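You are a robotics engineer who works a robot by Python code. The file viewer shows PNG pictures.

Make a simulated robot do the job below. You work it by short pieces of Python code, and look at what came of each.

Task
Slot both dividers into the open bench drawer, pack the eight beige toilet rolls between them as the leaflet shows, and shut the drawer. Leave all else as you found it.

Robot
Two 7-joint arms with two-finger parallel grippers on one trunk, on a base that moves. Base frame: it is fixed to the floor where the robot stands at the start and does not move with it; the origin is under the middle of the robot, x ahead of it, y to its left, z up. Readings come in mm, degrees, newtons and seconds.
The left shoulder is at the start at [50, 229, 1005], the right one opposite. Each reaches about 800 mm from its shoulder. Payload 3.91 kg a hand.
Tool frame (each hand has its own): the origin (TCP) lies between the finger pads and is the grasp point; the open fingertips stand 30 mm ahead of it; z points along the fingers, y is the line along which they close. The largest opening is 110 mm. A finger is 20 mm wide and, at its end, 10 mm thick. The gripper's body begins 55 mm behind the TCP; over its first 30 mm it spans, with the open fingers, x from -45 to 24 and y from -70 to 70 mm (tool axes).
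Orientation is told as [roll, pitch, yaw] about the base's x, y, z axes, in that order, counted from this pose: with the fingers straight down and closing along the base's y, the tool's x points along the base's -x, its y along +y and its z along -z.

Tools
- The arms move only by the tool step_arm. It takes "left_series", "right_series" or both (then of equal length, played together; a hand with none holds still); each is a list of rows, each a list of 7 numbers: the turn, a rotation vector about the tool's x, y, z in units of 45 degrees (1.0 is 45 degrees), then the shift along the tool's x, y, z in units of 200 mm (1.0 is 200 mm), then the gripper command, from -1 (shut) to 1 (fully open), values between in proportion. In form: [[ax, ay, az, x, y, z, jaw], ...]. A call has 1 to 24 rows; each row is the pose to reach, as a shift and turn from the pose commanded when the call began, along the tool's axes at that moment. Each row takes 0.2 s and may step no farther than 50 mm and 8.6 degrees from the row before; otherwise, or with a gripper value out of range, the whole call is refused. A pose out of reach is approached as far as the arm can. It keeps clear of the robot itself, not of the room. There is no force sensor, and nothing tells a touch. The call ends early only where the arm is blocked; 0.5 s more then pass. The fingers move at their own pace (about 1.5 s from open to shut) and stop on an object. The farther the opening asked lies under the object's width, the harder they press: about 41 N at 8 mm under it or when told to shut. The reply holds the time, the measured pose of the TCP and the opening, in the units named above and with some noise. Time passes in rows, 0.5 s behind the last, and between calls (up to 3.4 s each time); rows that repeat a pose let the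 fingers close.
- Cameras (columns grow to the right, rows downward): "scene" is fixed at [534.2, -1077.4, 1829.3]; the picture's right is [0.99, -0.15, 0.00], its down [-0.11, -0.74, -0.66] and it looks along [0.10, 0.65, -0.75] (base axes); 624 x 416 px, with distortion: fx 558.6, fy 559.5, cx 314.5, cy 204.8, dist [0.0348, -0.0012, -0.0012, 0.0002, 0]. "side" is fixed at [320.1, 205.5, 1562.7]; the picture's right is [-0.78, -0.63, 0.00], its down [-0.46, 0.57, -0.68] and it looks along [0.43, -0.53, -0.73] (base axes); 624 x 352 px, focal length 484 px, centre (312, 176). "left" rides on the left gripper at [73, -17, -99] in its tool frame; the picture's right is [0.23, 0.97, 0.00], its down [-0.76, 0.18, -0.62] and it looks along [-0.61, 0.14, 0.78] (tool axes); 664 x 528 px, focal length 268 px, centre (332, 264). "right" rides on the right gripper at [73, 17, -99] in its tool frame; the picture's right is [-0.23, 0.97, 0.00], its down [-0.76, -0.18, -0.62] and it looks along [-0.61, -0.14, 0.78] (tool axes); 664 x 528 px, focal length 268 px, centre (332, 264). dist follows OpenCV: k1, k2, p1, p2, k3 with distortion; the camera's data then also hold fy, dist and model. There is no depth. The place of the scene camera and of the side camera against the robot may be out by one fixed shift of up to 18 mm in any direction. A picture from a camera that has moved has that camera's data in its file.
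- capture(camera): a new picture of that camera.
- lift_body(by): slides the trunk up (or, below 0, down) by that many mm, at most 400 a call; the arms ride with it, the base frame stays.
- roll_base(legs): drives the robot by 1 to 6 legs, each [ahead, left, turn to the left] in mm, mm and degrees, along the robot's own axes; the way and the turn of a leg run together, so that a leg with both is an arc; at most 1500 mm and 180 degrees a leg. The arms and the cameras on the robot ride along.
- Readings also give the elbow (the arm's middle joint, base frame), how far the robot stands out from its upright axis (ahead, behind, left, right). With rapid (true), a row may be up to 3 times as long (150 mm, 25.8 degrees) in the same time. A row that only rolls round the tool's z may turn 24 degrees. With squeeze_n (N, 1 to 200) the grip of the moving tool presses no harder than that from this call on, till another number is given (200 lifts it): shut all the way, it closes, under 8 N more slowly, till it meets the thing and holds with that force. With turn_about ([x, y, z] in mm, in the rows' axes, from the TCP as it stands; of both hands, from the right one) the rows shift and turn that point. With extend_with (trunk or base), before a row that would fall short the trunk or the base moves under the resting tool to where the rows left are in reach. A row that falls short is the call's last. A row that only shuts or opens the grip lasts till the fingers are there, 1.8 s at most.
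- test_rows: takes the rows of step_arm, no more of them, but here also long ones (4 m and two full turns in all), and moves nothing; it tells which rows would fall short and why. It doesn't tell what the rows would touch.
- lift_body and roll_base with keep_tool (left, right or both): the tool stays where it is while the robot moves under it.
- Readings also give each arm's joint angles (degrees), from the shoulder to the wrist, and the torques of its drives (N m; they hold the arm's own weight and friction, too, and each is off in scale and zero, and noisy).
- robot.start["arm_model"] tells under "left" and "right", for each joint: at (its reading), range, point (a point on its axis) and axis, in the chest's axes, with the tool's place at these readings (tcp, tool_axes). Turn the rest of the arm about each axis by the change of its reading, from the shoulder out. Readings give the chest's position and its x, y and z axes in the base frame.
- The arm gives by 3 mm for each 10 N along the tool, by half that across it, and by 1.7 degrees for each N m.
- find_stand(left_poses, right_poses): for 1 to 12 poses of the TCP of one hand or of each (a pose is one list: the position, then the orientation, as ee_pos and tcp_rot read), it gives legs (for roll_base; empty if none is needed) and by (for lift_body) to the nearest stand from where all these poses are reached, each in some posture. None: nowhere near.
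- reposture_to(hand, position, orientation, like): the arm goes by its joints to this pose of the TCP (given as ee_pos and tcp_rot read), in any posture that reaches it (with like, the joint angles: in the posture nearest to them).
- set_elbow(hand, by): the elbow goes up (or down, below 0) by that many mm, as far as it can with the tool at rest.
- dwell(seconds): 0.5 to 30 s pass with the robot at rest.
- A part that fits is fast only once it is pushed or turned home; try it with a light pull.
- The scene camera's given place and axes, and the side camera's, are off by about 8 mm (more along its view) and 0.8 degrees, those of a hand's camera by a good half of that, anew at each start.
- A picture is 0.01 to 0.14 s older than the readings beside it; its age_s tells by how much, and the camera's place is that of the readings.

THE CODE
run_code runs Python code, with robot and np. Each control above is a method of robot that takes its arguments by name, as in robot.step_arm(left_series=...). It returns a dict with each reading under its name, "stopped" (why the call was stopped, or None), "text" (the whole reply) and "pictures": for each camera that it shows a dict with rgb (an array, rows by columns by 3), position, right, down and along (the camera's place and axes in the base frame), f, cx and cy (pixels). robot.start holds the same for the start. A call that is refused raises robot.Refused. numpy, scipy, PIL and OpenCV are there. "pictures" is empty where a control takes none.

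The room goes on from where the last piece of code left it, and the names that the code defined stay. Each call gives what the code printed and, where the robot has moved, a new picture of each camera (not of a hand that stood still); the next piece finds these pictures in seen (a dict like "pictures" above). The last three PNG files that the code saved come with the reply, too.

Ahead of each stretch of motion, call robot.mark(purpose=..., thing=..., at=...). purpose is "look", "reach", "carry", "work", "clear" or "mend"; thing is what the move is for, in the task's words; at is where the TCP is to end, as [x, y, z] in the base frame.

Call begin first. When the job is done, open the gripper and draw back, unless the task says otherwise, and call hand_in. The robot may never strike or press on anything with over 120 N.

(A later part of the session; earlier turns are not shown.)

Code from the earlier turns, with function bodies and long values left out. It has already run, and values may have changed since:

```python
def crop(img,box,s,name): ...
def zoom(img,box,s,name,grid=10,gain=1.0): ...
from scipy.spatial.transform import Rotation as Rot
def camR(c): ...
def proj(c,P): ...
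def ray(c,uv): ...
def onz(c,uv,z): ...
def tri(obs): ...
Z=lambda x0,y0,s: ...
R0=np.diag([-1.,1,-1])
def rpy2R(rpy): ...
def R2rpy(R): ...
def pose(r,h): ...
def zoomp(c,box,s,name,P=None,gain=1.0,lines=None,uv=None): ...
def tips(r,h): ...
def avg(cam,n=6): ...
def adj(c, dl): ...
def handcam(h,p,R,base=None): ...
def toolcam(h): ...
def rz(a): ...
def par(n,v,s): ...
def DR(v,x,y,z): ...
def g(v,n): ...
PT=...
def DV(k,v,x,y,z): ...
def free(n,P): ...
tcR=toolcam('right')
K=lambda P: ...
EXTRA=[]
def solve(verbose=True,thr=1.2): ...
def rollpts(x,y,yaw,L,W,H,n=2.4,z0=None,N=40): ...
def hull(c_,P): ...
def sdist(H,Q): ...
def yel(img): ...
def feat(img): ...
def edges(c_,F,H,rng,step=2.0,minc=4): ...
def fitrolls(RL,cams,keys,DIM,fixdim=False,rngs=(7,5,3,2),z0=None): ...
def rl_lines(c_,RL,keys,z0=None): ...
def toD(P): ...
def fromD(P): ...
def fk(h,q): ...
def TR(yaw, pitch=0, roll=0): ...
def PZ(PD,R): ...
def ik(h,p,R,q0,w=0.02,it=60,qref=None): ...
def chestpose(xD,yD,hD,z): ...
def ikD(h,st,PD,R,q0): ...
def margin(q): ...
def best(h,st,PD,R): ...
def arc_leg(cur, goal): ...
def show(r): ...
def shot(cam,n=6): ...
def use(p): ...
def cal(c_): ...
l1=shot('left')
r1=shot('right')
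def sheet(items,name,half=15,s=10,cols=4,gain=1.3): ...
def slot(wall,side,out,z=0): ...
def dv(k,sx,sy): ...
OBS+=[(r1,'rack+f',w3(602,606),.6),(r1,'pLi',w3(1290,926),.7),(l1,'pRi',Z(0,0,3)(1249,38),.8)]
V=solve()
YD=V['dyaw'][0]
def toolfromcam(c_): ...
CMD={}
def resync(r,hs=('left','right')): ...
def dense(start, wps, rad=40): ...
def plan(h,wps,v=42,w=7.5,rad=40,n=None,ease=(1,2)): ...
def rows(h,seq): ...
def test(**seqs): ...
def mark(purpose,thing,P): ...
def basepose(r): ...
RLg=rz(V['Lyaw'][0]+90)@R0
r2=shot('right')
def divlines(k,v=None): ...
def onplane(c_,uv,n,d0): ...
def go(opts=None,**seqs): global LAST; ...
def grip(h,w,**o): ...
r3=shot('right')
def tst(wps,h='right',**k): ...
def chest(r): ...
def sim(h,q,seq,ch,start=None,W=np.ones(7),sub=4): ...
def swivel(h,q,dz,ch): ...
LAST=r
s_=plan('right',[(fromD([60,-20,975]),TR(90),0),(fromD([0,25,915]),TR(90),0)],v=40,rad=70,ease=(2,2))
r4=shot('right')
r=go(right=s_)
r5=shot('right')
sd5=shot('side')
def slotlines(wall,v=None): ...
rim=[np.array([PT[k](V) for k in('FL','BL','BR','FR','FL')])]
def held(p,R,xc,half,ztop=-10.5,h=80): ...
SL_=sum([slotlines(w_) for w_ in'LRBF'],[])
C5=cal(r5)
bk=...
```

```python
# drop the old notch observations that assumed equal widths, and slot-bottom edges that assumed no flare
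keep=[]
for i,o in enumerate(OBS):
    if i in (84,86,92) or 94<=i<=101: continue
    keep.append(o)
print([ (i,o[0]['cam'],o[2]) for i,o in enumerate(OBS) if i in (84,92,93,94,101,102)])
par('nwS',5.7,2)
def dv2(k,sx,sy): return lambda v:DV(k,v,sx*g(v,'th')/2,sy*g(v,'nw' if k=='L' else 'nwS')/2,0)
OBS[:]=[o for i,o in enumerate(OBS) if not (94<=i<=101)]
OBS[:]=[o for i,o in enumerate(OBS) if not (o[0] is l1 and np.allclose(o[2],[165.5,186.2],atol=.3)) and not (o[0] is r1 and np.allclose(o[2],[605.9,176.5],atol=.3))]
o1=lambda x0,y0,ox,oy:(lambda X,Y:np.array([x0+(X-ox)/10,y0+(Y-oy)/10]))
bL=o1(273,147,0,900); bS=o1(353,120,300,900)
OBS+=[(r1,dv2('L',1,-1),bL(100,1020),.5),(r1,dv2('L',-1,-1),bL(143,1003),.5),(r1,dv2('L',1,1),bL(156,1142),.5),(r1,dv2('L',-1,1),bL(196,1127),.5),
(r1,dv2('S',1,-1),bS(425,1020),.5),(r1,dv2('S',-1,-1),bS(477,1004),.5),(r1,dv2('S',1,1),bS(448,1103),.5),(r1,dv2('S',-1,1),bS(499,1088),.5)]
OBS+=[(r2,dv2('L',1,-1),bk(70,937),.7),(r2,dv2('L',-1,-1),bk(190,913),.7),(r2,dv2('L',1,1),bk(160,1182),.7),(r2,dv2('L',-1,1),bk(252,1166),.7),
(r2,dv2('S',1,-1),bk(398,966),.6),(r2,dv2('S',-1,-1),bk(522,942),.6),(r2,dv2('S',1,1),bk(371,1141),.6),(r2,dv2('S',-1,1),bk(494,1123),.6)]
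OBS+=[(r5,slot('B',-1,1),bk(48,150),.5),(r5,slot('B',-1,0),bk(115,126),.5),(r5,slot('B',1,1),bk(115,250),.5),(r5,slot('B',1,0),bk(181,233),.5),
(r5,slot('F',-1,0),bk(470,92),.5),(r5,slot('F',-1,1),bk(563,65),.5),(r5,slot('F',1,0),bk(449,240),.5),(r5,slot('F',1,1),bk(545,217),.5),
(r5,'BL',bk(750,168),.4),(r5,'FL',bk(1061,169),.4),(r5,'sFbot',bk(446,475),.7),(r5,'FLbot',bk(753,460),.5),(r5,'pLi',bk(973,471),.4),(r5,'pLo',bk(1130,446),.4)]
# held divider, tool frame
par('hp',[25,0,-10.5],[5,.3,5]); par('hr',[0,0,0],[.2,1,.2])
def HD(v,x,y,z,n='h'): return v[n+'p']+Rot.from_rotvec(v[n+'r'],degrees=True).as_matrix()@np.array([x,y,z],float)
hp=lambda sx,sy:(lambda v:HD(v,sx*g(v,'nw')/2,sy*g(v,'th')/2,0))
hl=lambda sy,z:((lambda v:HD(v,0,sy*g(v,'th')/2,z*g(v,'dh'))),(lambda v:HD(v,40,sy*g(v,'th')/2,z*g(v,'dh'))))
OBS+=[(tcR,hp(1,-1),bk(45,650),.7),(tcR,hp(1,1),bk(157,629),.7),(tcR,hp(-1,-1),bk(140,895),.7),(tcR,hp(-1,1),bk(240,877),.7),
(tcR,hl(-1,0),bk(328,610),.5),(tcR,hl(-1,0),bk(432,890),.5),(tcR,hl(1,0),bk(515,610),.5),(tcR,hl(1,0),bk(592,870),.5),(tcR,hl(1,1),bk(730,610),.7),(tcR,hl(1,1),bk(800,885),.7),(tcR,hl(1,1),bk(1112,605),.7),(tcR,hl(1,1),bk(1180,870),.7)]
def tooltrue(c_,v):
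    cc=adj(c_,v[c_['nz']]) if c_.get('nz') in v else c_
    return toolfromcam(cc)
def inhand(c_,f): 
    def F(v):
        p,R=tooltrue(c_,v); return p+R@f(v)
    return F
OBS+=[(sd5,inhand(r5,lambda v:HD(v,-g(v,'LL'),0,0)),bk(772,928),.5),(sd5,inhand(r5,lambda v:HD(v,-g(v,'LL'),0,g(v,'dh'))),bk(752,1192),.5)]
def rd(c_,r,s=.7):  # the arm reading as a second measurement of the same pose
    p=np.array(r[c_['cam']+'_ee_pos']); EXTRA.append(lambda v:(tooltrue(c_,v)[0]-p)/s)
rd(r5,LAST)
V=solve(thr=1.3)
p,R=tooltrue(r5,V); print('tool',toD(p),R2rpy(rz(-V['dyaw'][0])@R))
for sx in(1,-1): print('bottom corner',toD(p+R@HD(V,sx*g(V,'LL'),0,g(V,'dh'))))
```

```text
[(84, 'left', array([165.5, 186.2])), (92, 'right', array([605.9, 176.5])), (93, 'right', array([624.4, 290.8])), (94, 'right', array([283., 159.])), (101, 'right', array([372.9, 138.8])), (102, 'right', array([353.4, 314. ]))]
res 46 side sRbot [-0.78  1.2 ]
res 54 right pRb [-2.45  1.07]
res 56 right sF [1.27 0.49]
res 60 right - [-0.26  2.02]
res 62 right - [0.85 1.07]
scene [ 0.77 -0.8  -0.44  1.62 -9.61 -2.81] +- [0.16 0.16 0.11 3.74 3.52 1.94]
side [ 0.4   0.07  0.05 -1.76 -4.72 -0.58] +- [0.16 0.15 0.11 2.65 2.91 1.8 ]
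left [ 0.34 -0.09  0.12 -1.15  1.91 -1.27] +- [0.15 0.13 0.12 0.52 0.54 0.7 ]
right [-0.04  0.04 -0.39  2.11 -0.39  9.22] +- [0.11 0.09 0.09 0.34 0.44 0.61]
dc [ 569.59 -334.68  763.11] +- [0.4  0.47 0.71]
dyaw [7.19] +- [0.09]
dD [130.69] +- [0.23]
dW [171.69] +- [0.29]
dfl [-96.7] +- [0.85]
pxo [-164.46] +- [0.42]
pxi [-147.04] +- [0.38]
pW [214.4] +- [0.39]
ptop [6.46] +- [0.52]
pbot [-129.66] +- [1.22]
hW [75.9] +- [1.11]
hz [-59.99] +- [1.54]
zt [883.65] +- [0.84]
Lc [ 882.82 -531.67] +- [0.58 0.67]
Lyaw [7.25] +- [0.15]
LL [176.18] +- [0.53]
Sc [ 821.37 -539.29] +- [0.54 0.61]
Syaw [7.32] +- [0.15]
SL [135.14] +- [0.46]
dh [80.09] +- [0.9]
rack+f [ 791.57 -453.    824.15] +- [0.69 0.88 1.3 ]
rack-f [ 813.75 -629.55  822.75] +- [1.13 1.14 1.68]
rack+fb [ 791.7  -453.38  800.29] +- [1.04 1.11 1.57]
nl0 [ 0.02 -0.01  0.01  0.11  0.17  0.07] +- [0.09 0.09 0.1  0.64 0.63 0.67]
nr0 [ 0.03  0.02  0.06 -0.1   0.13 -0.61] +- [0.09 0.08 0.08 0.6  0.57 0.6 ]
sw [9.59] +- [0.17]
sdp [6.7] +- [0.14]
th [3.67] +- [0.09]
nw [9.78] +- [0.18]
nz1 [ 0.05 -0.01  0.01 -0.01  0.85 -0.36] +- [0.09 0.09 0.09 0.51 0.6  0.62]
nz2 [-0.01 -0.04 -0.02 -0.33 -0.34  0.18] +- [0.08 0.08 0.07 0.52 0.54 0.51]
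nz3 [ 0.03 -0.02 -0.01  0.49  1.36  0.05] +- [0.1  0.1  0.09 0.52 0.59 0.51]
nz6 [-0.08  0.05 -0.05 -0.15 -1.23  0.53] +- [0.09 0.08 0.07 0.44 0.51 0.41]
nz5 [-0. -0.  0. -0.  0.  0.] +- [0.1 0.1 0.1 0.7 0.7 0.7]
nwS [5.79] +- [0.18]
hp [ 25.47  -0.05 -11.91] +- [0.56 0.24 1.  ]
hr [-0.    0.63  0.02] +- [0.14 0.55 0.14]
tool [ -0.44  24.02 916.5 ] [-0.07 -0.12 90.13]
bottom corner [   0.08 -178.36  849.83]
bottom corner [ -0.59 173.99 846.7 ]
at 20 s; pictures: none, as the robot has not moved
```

```python
YD=V['dyaw'][0]
CMD['right']=(tooltrue(r5,V)[0],Rot.from_matrix([tooltrue(r5,V)[1],pose(LAST,'right')[1]]).mean().as_matrix())
mark('carry','long divider',fromD([0,25.7,736]))
r=go(right=plan('right',[(fromD([0,25.7,837]),TR(90),0)],v=25))
r6=shot('right'); sd6=shot('side'); use(r6)
print('cam-derived err',rz(-YD)@(toolfromcam(r6)[0]-CMD['right'][0]),R2rpy(rz(-YD)@toolfromcam(r6)[1]))
SL_=sum([slotlines(w_) for w_ in'LRBF'],[])
C6=cal(r6); D6=cal(sd6)
bk=sheet([(r6,proj(C6,PT['sB'](V))[0],),(r6,proj(C6,PT['sF'](V))[0]),(C6,proj(C6,PT['sB'](V))[0],SL_),(C6,proj(C6,PT['sF'](V))[0],SL_),
(D6,proj(D6,PT['sL'](V))[0]),(D6,proj(D6,PT['sR'](V))[0]),(D6,proj(D6,PT['sL'](V))[0],SL_+held(*CMD['right'],25.7,176.1,-11.5)),(D6,proj(D6,PT['sR'](V))[0],SL_+held(*CMD['right'],25.7,176.1,-11.5))],'a.png')
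```

```text
right D [  0.3   25.44 837.4 ] err [ 0.3  -0.26  0.4 ] [0.1  0.   0.11] w 3.3 q [53.3, 25.0, -68.4, 79.4, 57.0, -87.6, 43.2] tq [11.45, 0.58, 6.75, 4.43, -0.05, -0.04, 0.06] chest 1218.2
cam-derived err [-0.18 -0.55  0.16] [ 0.05 -0.21 90.03]
at 22 s; pictures: scene, right, side, a.png
```

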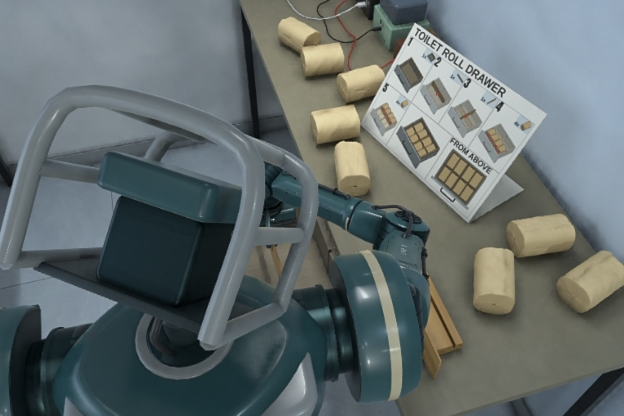

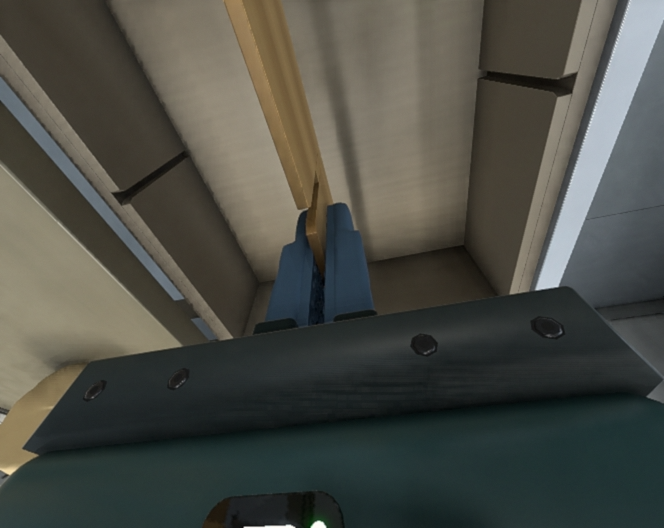

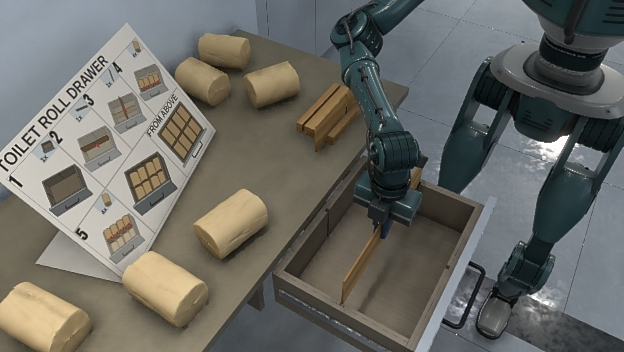

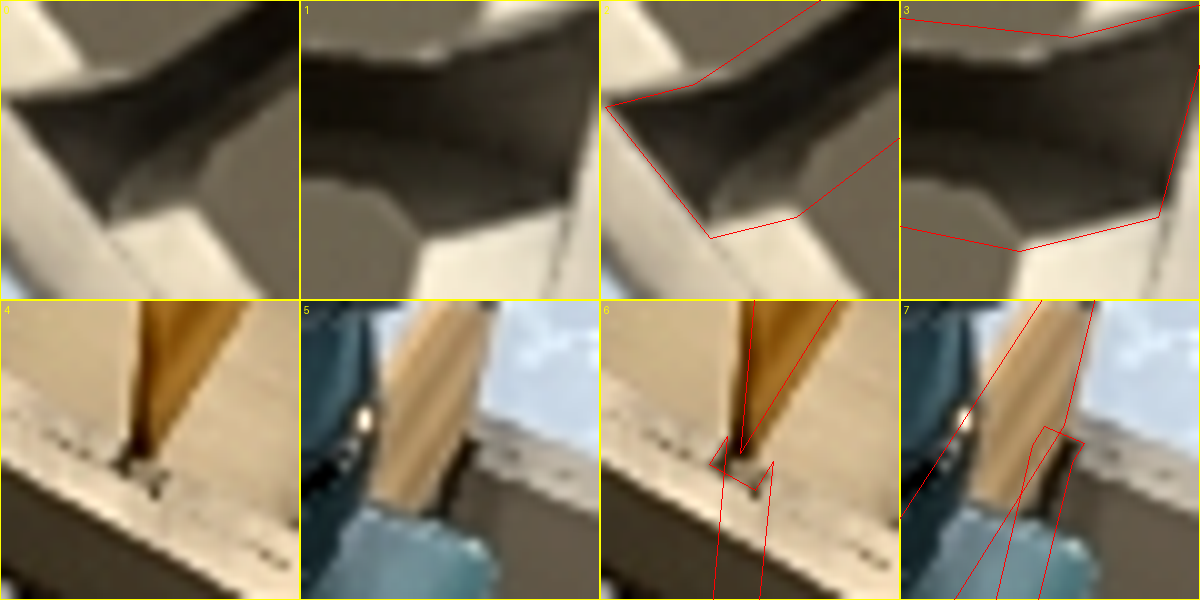

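```python
r=go(right=plan('right',[(fromD([0,26.0,817]),TR(90),0)],v=7))
r7=shot('right'); sd7=shot('side'); D7=cal(sd7)
print('cam-derived err',rz(-YD)@(toolfromcam(r7)[0]-CMD['right'][0]),R2rpy(rz(-YD)@toolfromcam(r7)[1]))
bk=sheet([(r6,(308,220)),(r7,(308,220)),(r6,(236,16)),(r7,(236,16)),
(D7,proj(D7,PT['sL'](V))[0]),(D7,proj(D7,PT['sR'](V))[0]),(D7,proj(D7,PT['sL'](V))[0]-[0,12],SL_+held(*CMD['right'],25.7,176.1,-11.5)),(D7,proj(D7,PT['sR'](V))[0]-[0,10],SL_+held(*CMD['right'],25.7,176.1,-11.5))],'a.png')
```

```text
right D [  1.07  27.56 817.3 ] err [1.07 1.56 0.3 ] [ 0.   -0.    0.11] w 3.3 q [51.9, 24.0, -69.0, 76.6, 55.8, -85.2, 42.1] tq [11.51, 0.17, 6.6, 3.94, -0.01, 0.06, -0.04] chest 1218.2
cam-derived err [0.88 0.15 0.92] [-0.02 -0.09 90.2 ]
at 23 s; pictures: scene, right, side, a.png
```

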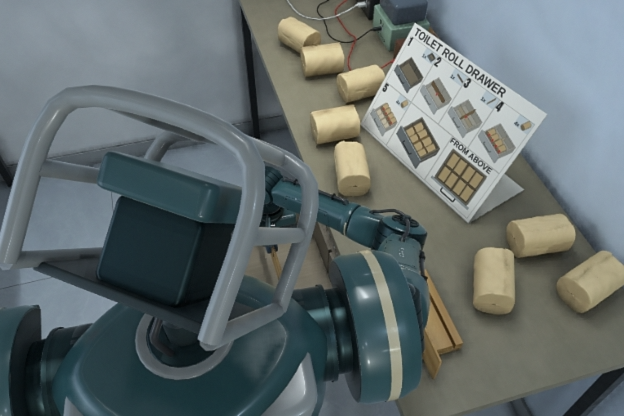

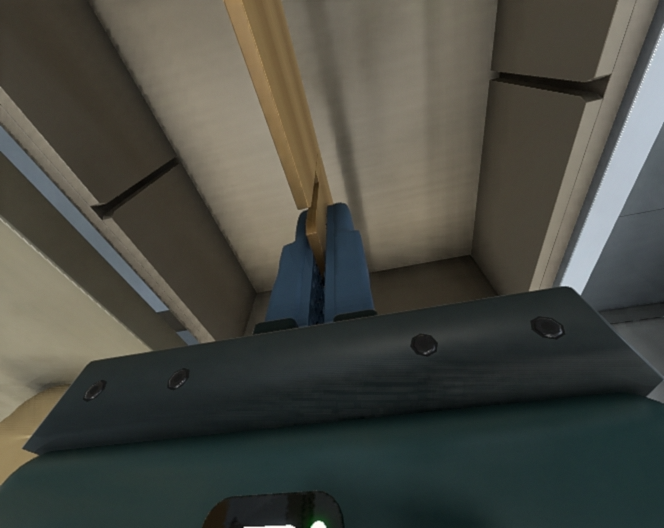

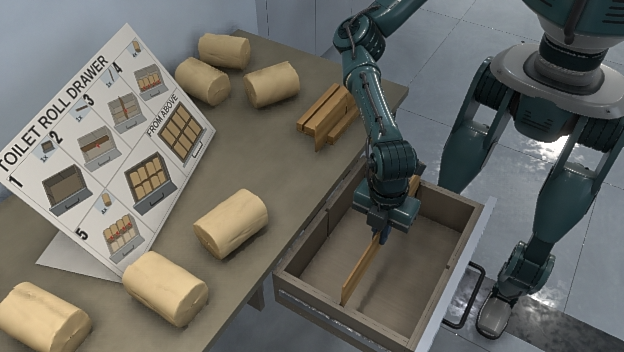

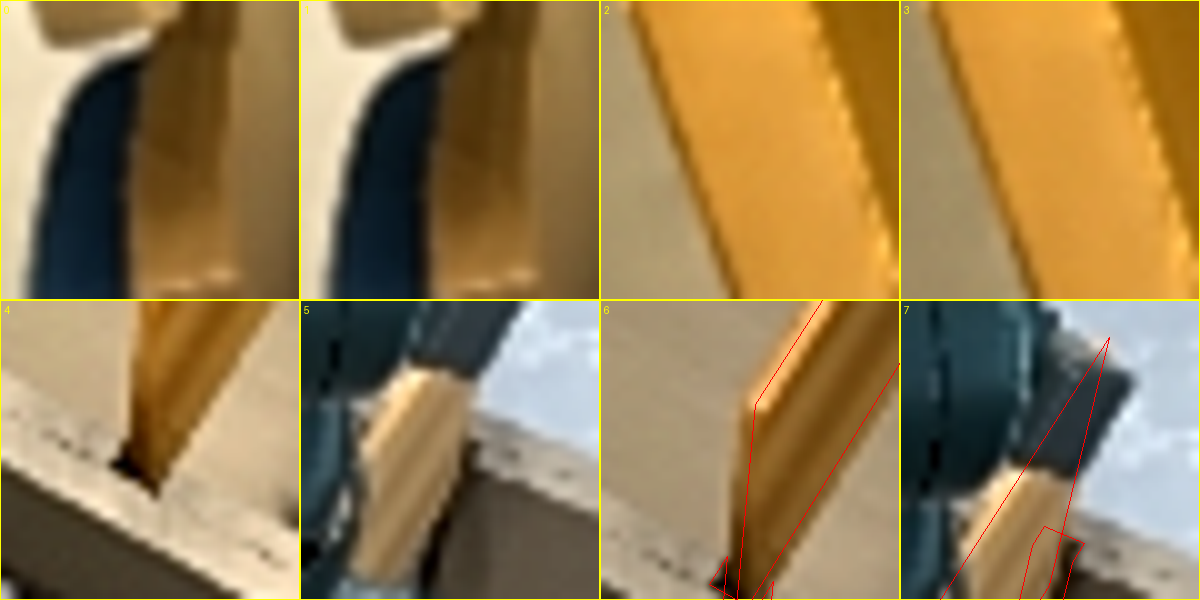

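```python
r=go(right=plan('right',[(fromD([-0.2,25.8,734]),TR(90),0)],v=15,ease=(1,3)))
r8=shot('right'); sd8=shot('side'); D8=cal(sd8); use(r8)
print('cam-derived err',rz(-YD)@(toolfromcam(r8)[0]-CMD['right'][0]),R2rpy(rz(-YD)@toolfromcam(r8)[1]))
Lin=[np.array([DR(V,0,y,z) for y,z in((176,-96.7),(176,-16.6),(-176,-16.6),(-176,-96.7),(176,-96.7))])]
zoomp(D8,(270,140,500,352),5,'a.png',lines=Lin,gain=1.5)
```

```text
right D [ -0.62  25.35 732.6 ] err [-0.42 -0.45 -1.4 ] [0.1  0.   0.11] w 3.3 q [46.8, 18.4, -70.6, 62.2, 51.9, -74.3, 36.6] tq [11.94, -0.36, 5.45, 3.66, 0.05, 0.01, -0.07] chest 1218.2
cam-derived err [ 0.4  -0.66  0.39] [-0.02 -0.22 90.13]
at 25 s; pictures: scene, right, side, a.png
```

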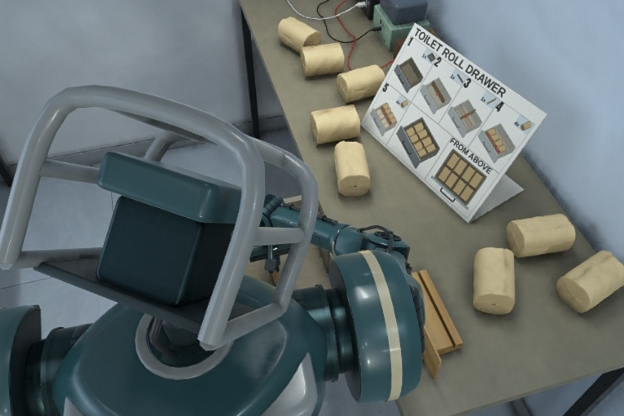

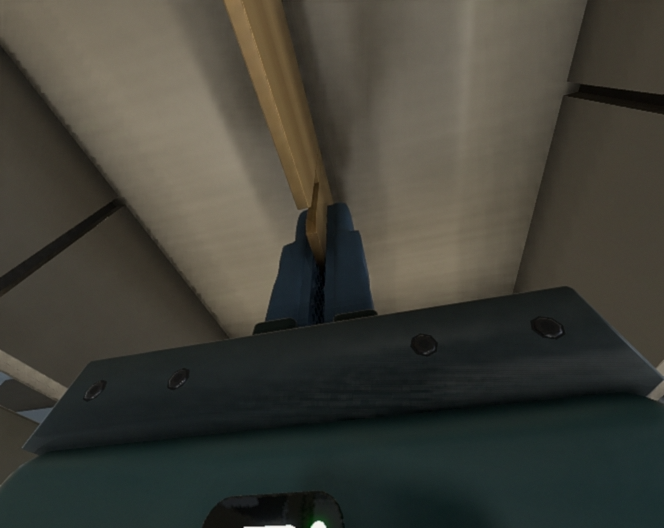

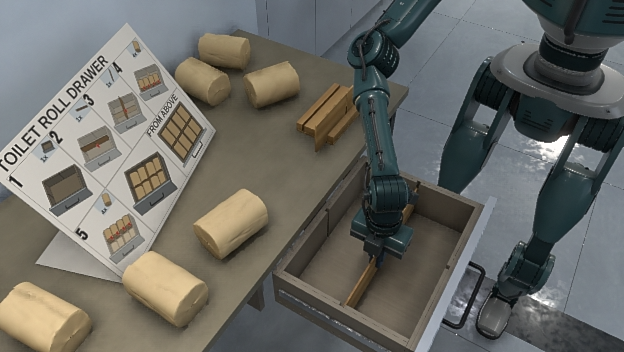

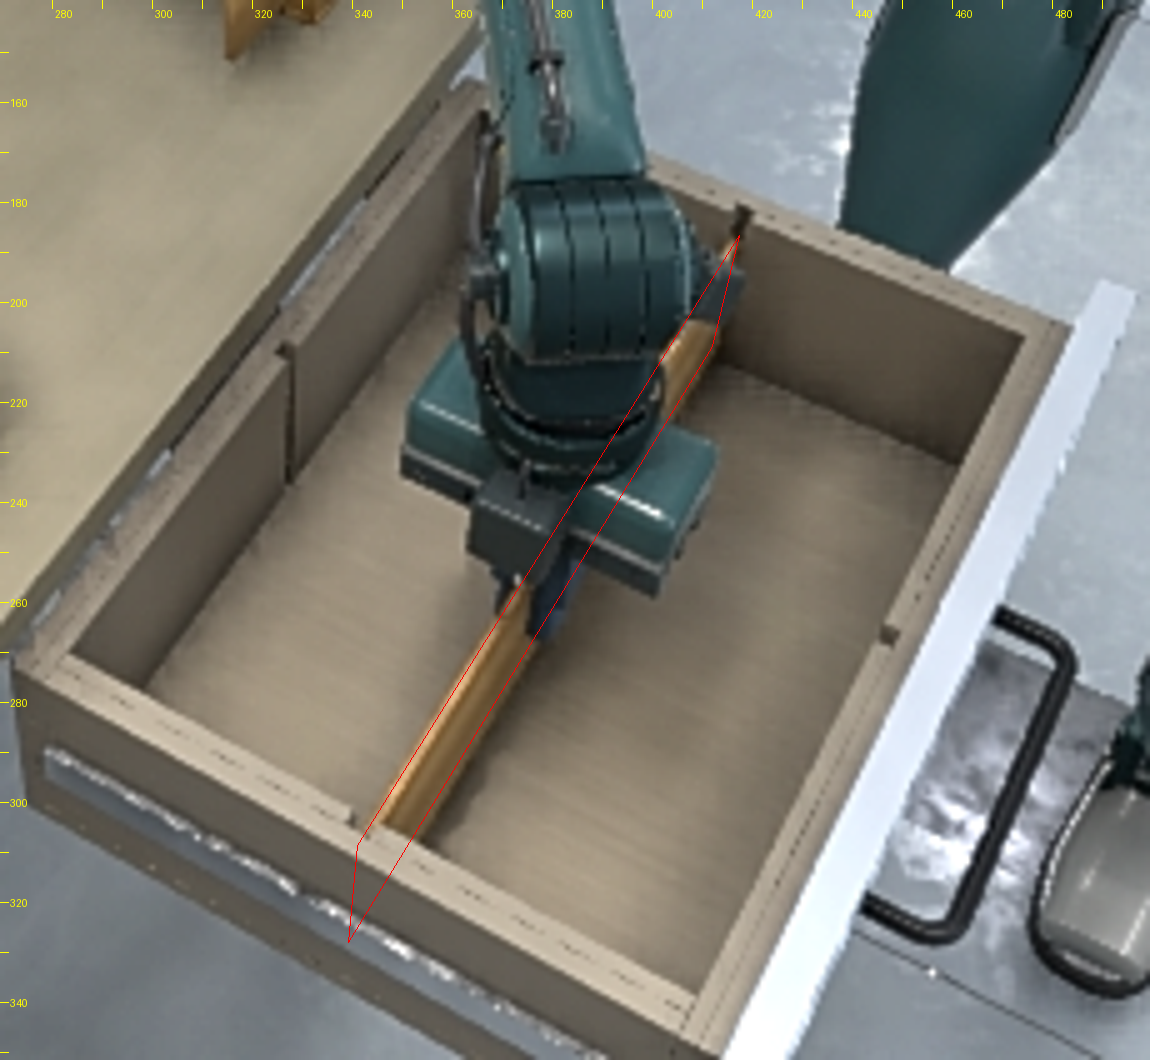

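```python
C8=cal(r8); ex=rz(YD)@[1,0,0]; ey=rz(YD)@[0,1,0]
def onDx(c_,uv,x): return toD(onplane(c_,uv,ex,ex@fromD([x,0,0])))
def onDy(c_,uv,y): return toD(onplane(c_,uv,ey,ey@fromD([0,y,0])))
bk=sheet([(r8,(570,90)),(r8,(120,203)),(r8,(520,270)),(r8,(30,72))],'a.png')
qn=LAST['right_joint angles']; ch=chest(LAST)
gS=DV('S',V,0,30,-10.5); RSg=rz(V['Syaw'][0]+90)@R0
p0=CMD['right'][0]
sA=plan('right',[(p0+[0,0,70],TR(90),22),(fromD([110,-100,950]),TR(90),30),(gS+[0,0,70],RSg,30),(gS,RSg,30)],v=40,rad=[25,80,25],ease=(2,4))
o=sim('right',qn,sA,ch)
for (p,R,w),t in zip(sA,o): print(toD(p),t[0],round(t[1],1),t[2])
sv=dict(CMD); CMD['right']=(gS,RSg)
sB=plan('right',[(gS+[0,0,55],RSg,0),(fromD([120,-120,930]),TR(60),0),(fromD([30,0,890]),TR(0),0)],v=40,rad=[20,80],ease=(3,2)); CMD.update(sv)
for (p,R,w),t in zip(sB,sim('right',o[-1][0],sB,ch)): print(toD(p),t[0],round(t[1],1),t[2])
```

```text
[ -0.2   25.8  746.95] [ 47.46  19.16 -70.28  64.37  52.34 -76.09  37.41] 0.0 [ 162.38 -212.85 1020.91]
[ -0.2  25.8 772.5] [ 48.77  21.06 -69.57  69.26  53.17 -79.63  39.18] 0.0 [ 172.51 -211.45 1028.23]
[  5.46  19.34 808.86] [ 50.2   24.78 -68.29  77.25  54.75 -84.58  41.77] 0.0 [ 191.54 -213.53 1038.62]
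[ 24.04  -1.88 836.12] [ 49.85  31.02 -66.86  87.23  56.49 -88.17  44.28] 0.0 [ 221.25 -227.97 1046.69]
[ 42.78 -23.26 860.94] [ 49.49  36.86 -65.23  95.76  58.61 -90.96  46.13] 0.0 [ 247.35 -243.61 1056.26]
[ 61.51 -44.65 885.76] [ 49.24  42.57 -63.33 103.37  61.23 -93.32  47.52] 0.0 [ 271.01 -260.25 1067.96]
[ 81.25 -66.95 910.49] [ 49.01  48.54 -61.1  110.37  64.42 -95.14  48.44] 0.0 [ 293.47 -279.21 1082.15]
[103.88 -91.06 929.89] [ 48.16  55.26 -58.79 116.58  67.73 -95.5   48.42] 0.0 [ 315.55 -303.6  1098.6 ]
[ 129.38 -116.65  942.15] [ 46.37  62.99 -56.67 121.83  70.84 -93.82  47.12] 0.0 [ 336.33 -334.41 1118.65]
[ 156.61 -142.59  946.73] [ 43.61  71.58 -55.21 125.81  73.41 -89.74  44.48] 0.0 [ 353.39 -369.87 1143.78]
[ 184.76 -168.45  945.52] [ 40.29  80.77 -54.97 128.48  75.5  -83.34  40.7 ] 0.0 [ 364.44 -406.29 1175.27]
[ 212.79 -194.11  942.68] [ 37.33  90.01 -56.33 130.03  77.51 -75.56  36.06] 0.0 [ 367.99 -439.27 1211.67]
[ 224.14 -204.5   918.84] [ 34.36  91.73 -59.41 128.76  74.83 -69.78  34.62] 0.0 [ 367.79 -445.34 1217.42]
[ 224.14 -204.5   895.9 ] [ 32.47  89.6  -61.32 126.79  71.45 -67.48  35.26] 0.0 [ 367.84 -439.46 1206.65]
[ 224.14 -204.5   880.5 ] [ 31.27  88.07 -62.5  125.28  69.31 -66.03  35.63] 0.0 [ 367.56 -435.58 1198.84]
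[ 224.14 -204.5   873.15] [ 30.72  87.31 -63.04 124.51  68.32 -65.35  35.79] 0.0 [ 367.33 -433.75 1194.97]
[ 224.14 -204.5   883.33] [ 31.49  88.35 -62.29 125.57  69.69 -66.29  35.57] 0.0 [ 367.63 -436.28 1200.3 ]
[ 224.14 -204.5   903.13] [ 33.05  90.29 -60.74 127.44  72.5  -68.19  35.07] 0.0 [ 367.88 -441.3  1210.17]
[ 215.68 -197.63  926.94] [ 35.67  89.96 -58.1  129.23  75.34 -72.82  36.38] 0.0 [ 367.95 -439.54 1210.34]
[ 196.55 -182.11  928.64] [ 37.22  84.31 -56.83 128.73  73.99 -77.88  47.1 ] 0.0 [ 366.56 -420.55 1187.  ]
[ 170.51 -160.98  929.1 ] [ 39.44  76.33 -56.08 127.23  71.98 -84.08  58.39] 0.0 [ 359.73 -391.74 1156.17]
[ 145.47 -139.08  928.14] [ 41.73  68.47 -56.16 124.66  69.96 -89.21  68.59] 0.0 [ 347.5  -361.55 1129.08]
[ 121.28 -115.05  924.67] [ 43.86  60.73 -56.77 120.75  67.76 -93.11  77.88] 0.0 [ 330.27 -331.08 1105.9 ]
[ 109.27 -101.97  921.94] [ 44.59  56.79 -56.85 118.24  66.45 -94.77  85.77] 0.0 [ 319.58 -316.22 1094.89]
[ 97.47 -88.33 918.54] [ 45.24  52.9  -56.93 115.4   65.05 -96.14  93.33] 0.0 [ 307.82 -301.9  1084.78]
[ 85.9  -74.14 914.5 ] [ 45.83  49.06 -56.98 112.21  63.55 -97.22 100.57] 0.0 [ 295.1  -288.2  1075.56]
[ 74.55 -59.4  909.8 ] [ 46.38  45.26 -57.   108.67  61.95 -98.02 107.48] 0.0 [ 281.46 -275.15 1067.21]
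[ 63.3 -44.4 904.8] [ 46.9   41.5  -56.96 104.86  60.3  -98.57 114.15] 0.0 [ 267.06 -262.76 1059.83]
[ 52.05 -29.4  899.8 ] [ 47.42  37.8  -56.84 100.85  58.6  -98.93 120.63] 0.0 [ 252.   -251.03 1053.48]
[ 40.8 -14.4 894.8] [ 47.97  34.13 -56.64  96.63  56.87 -99.08 126.94] 0.0 [ 236.32 -239.91 1048.17]
[ 33.6  -4.8 891.6] [ 48.33  31.79 -56.47  93.8   55.74 -99.07 130.89] 0.0 [ 225.95 -233.07 1045.35]
[ 30.  -0. 890.] [ 48.53  30.62 -56.38  92.35  55.17 -99.04 132.84] 0.0 [ 220.67 -229.73 1044.1 ]
at 25 s; pictures: a.png
```

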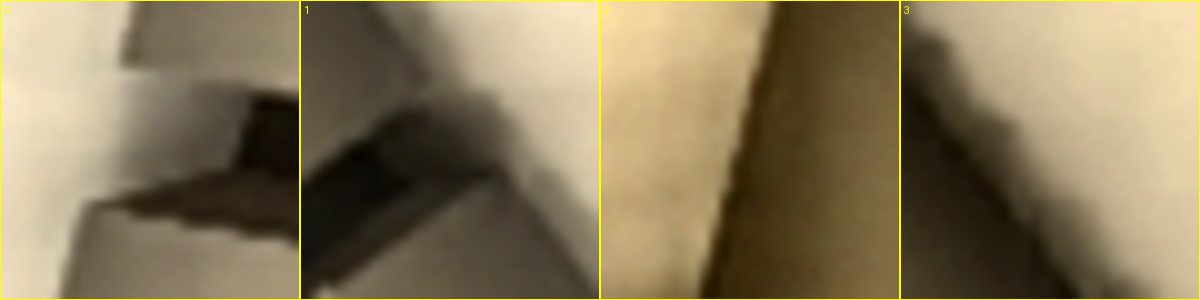

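```python
print([onDx(C8,bk(*u),-130.7) for u in((120,69),(85,204),(738,150))],[onDx(C8,bk(*u),130.7) for u in((430,85),(503,168),(1010,215))])
mark('clear','long divider',p0+[0,0,70])
r=grip('right',20)
sA=plan('right',[(p0+[0,0,70],TR(90),22),(fromD([110,-100,950]),TR(90),30),(gS+[0,0,70],RSg,30),(gS,RSg,30)],v=40,rad=[25,80,25],ease=(2,4))
t=robot.test_rows(right_series=rows('right',sA))['text']; print(t)
assert 'every row' in t
mark('reach','short divider',gS)
r=go(right=sA)
r9=shot('right'); sd9=shot('side'); use(r9)
print('cam-derived err',rz(-YD)@(toolfromcam(r9)[0]-CMD['right'][0]),R2rpy(rz(-YD)@toolfromcam(r9)[1]))
zoomp(cal(r9),(150,0,500,330),3,'a.png',lines=divlines('S'),P=np.array([dv2('S',sx,sy)(V) for sx in(1,-1) for sy in (1,-1)]))
zoomp(cal(sd9),(270,140,500,352),5,'b.png',lines=Lin,gain=1.5)
```

```text
[array([-130.7 ,   -2.96,  663.77]), array([-130.7 ,    2.99,  663.76]), array([-130.7 ,  123.61,  664.16])] [array([130.7 ,  -3.16, 665.36]), array([130.7 ,   3.01, 664.83]), array([130.7 , -66.66, 665.  ])]
right D [ -0.47  25.74 732.2 ] err [-0.27 -0.06 -1.8 ] [ 0.   -0.1   0.01] w 20.4 q [46.8, 18.2, -70.6, 62.0, 52.0, -74.3, 36.5] tq [12.07, -0.52, 5.14, 3.79, 0.05, 0.01, -0.06] chest 1218.2
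every row is in reach
right D [ 223.9  -202.82  872.1 ] err [-0.24  1.68 -1.05] [0.   0.   0.08] w 29.1 q [30.6, 87.3, -62.8, 124.5, 68.5, -65.5, 35.6] tq [4.41, 6.11, 5.77, 2.28, -0.05, -0.03, 0.05] chest 1216.3
cam-derived err [ 0.18  1.83 -0.75] [ 0.01 -0.17 90.21]
at 30 s; pictures: scene, right, side, a.png, b.png
```

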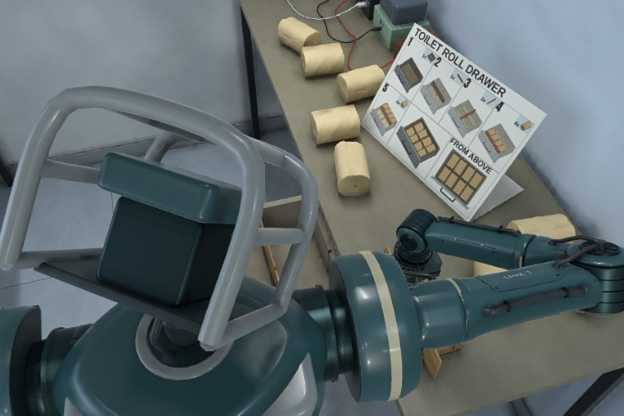

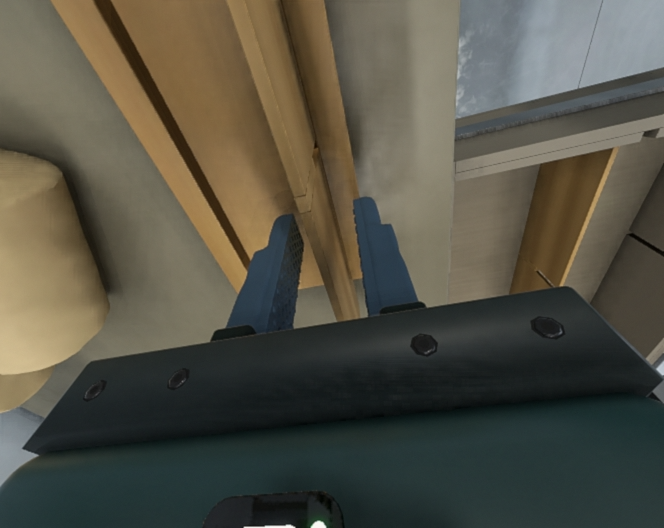

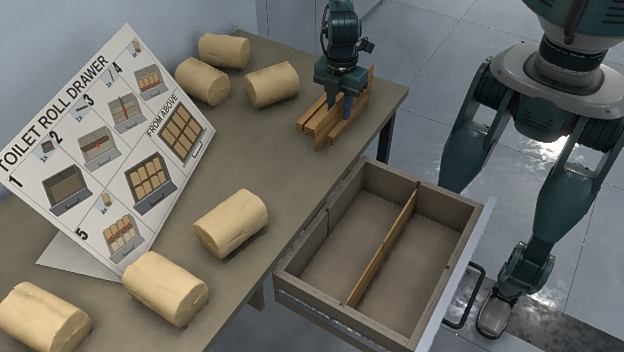

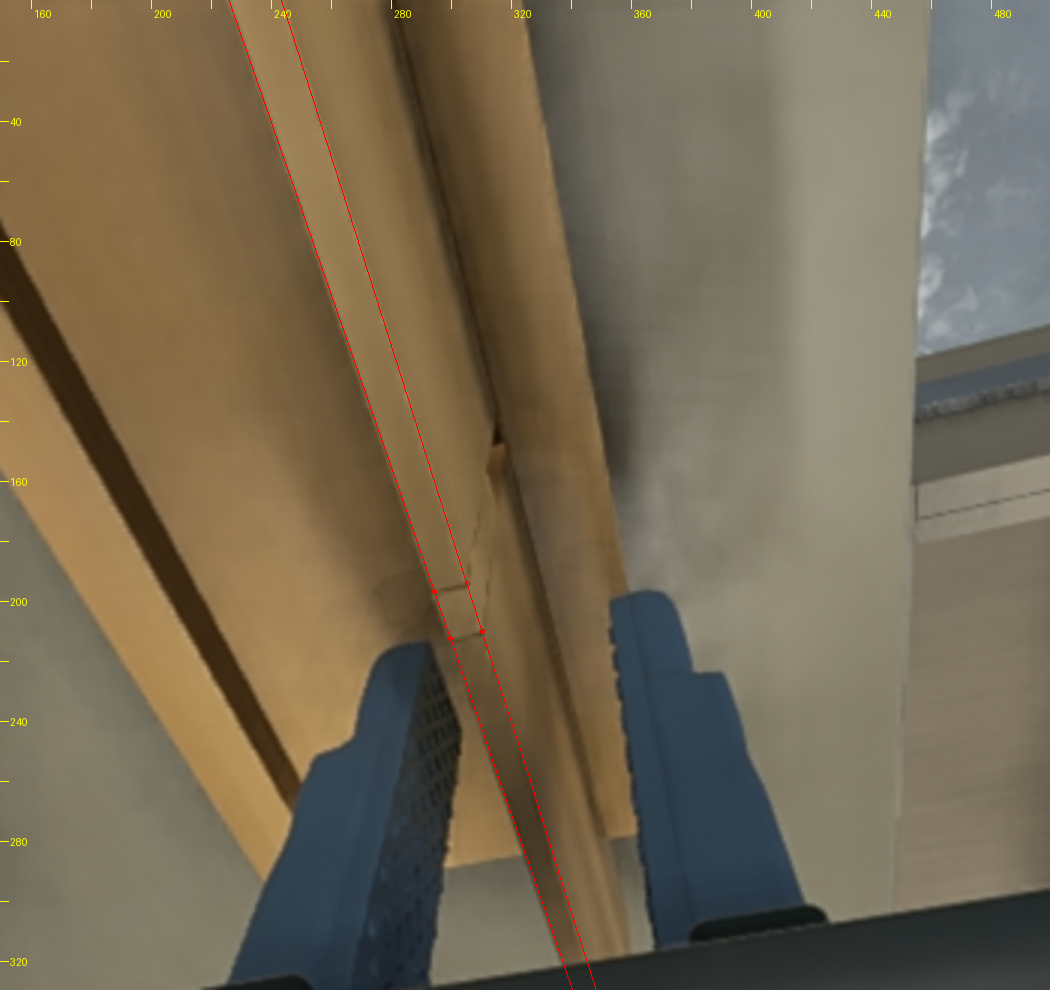

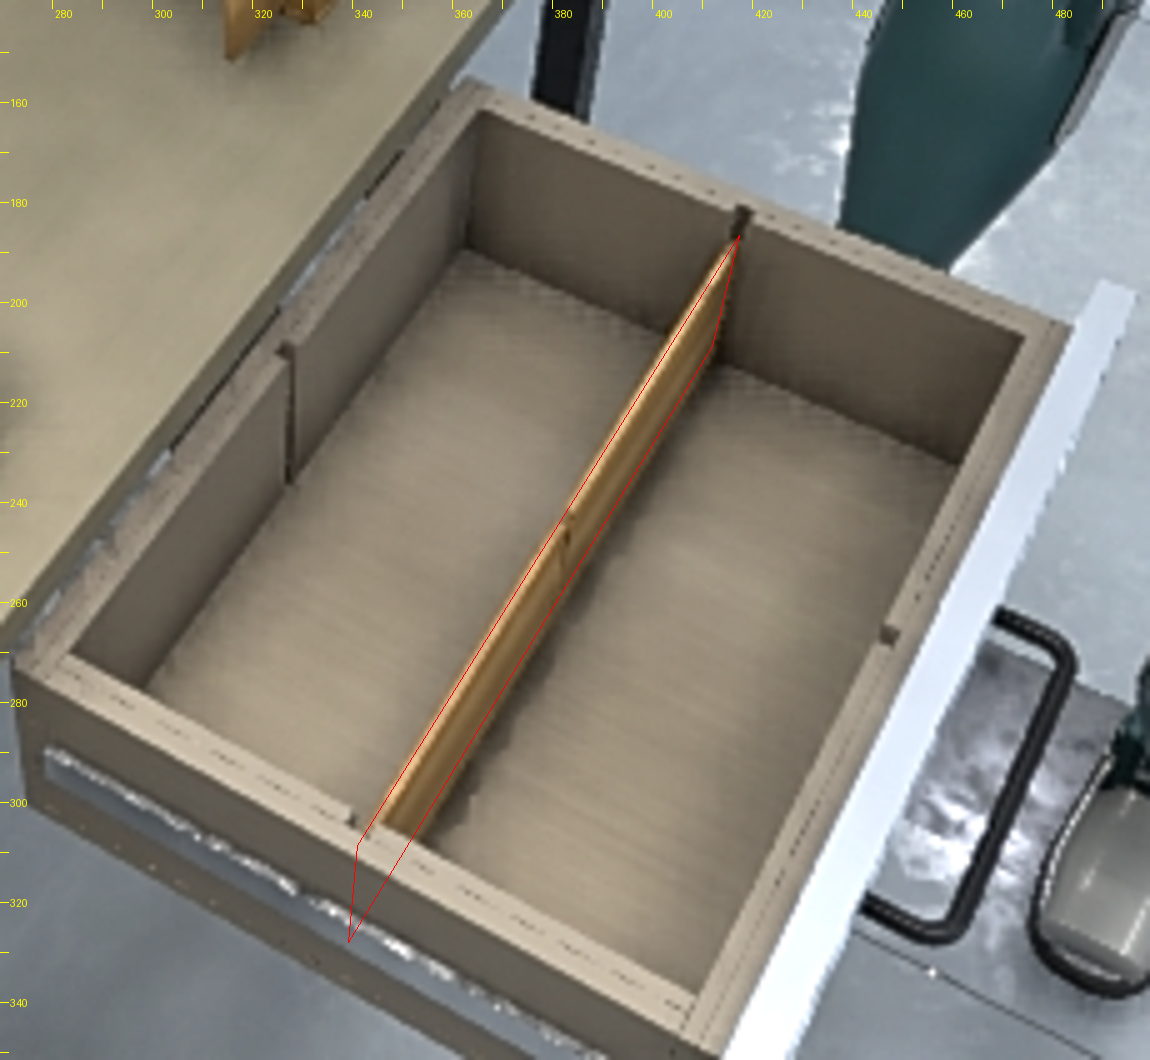

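```python
r=grip('right',0)
r10=shot('right')
sB=plan('right',[(gS+[0,0,55],RSg,0),(fromD([120,-120,930]),TR(55),0),(fromD([31.7,0,885]),TR(0),0),(fromD([31.7,0,840]),TR(0),0)],v=40,rad=[20,80,25],ease=(3,3))
for p,R,w in sB: print(toD(p),R2rpy(rz(-YD)@R)[2].round(1))
t=robot.test_rows(right_series=rows('right',sB))['text']; print(t)
assert 'every row' in t
mark('carry','short divider',fromD([31.7,0,732]))
r=go(right=sB)
r11=shot('right'); sd11=shot('side'); use(r11)
print('cam-derived err',rz(-YD)@(toolfromcam(r11)[0]-CMD['right'][0]),R2rpy(rz(-YD)@toolfromcam(r11)[1]))
zoomp(cal(r11),(0,0,664,340),2,'a.png',lines=SL_+rim,gain=1.3)
zoomp(cal(sd11),(270,120,500,352),5,'b.png',lines=SL_+held(*CMD['right'],31.7,135.1,-11.4),gain=1.5)
```

```text
right D [ 223.89 -202.92  872.1 ] err [-0.25  1.58 -1.05] [0.1  0.   0.08] w 3.6 q [30.6, 87.3, -62.8, 124.5, 68.5, -65.5, 35.7] tq [4.52, 6.31, 5.89, 1.89, 0.01, -0.06, -0.01] chest 1216.3
[ 224.14 -204.5   883.05] 90.1
[ 224.14 -204.5   902.85] 90.1
[ 215.9  -197.81  926.83] 89.8
[ 201.23 -185.91  928.56] 82.4
[ 179.36 -168.17  928.95] 75.0
[ 157.65 -150.07  928.88] 67.6
[ 136.59 -130.5   926.85] 60.3
[ 118.14 -111.44  923.24] 52.8
[105.38 -97.13 919.65] 45.4
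[ 92.91 -82.16 915.2 ] 38.0
[ 80.73 -66.55 909.9 ] 30.5
[ 68.79 -50.4  903.9 ] 23.1
[ 57.31 -34.8  898.05] 16.0
[ 45.64 -18.95 892.1 ] 8.5
[ 40.49 -11.94 888.46] 1.1
[ 32.06  -0.49 869.27] 0.0
[ 31.7    0.   849.68] 0.0
[ 31.7   0.  840. ] 0.0
every row is in reach
right D [ 32.61   0.3  839.9 ] err [ 0.91  0.3  -0.1 ] [0.2  0.3  0.11] w 3.5 q [46.1, 30.5, -60.1, 87.9, 53.3, -91.5, 131.2] tq [10.66, 0.8, 6.61, 4.76, -0.05, 0.09, 0.01] chest 1216.0
cam-derived err [-0.17  0.47  0.42] [0.16 0.26 0.04]
at 34 s; pictures: scene, right, side, a.png, b.png
```

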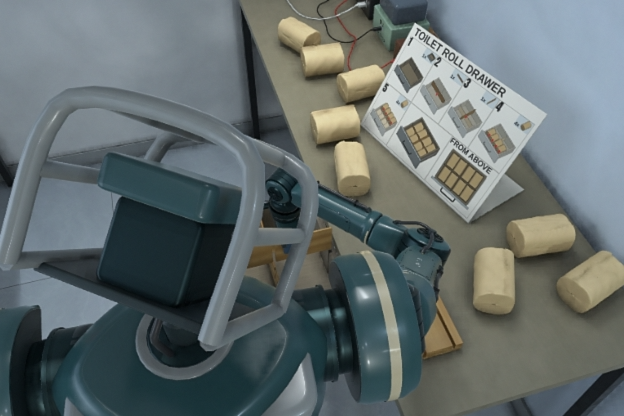

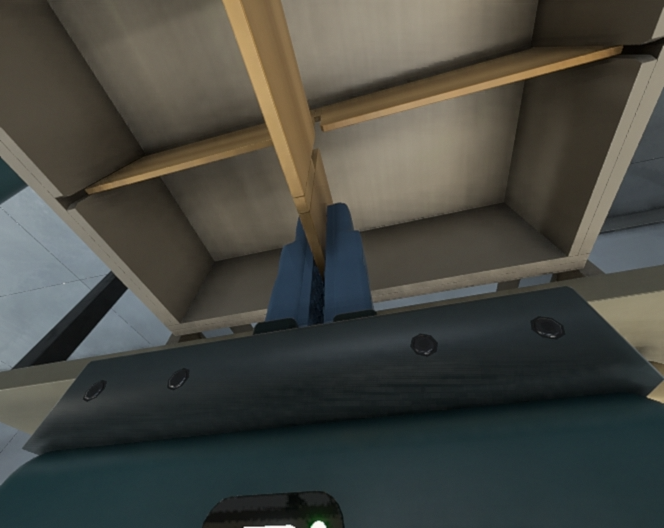

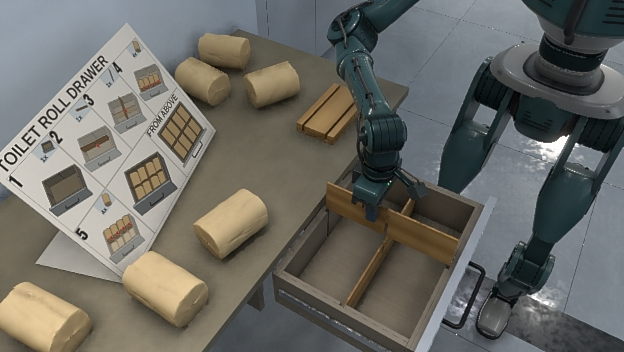

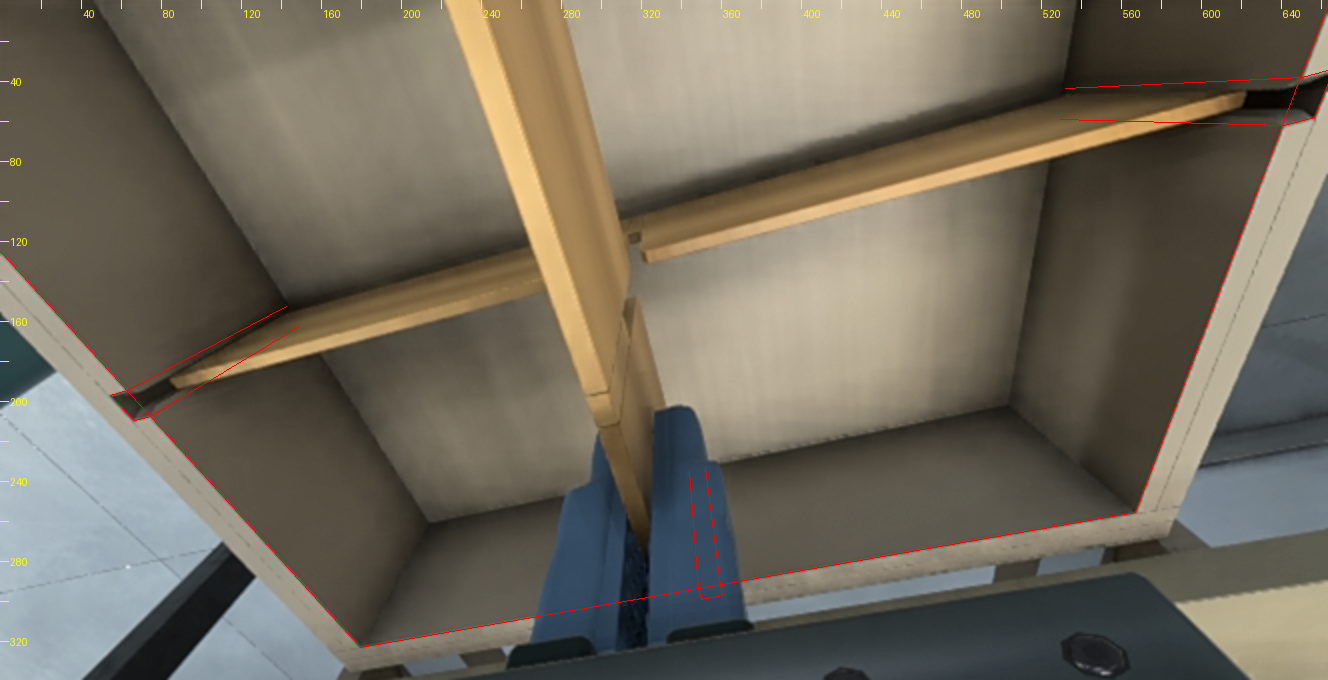

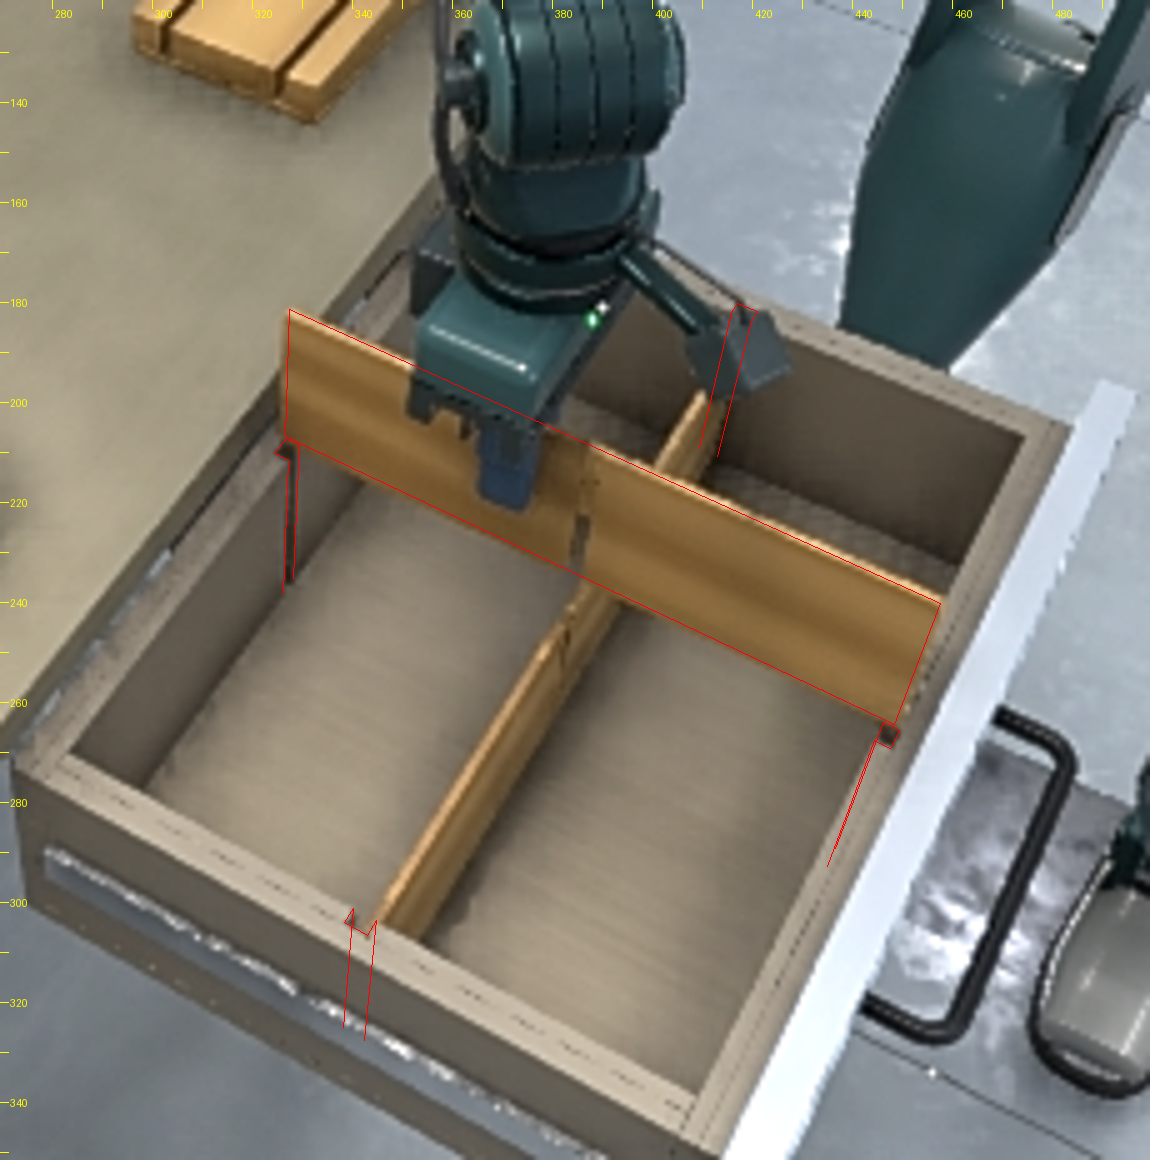

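```python
C11=cal(r11); tc=adj(toolcam('right'),V['right'])
bk=sheet([(r11,(320,124)),(r11,(302,204)),(r11,(316,152)),(r11,(617,50)),(r11,(92,190)),(r11,(568,256)),(r11,(181,322)),(r11,(645,52))],'a.png')
```

```text
at 34 s; pictures: a.png
```

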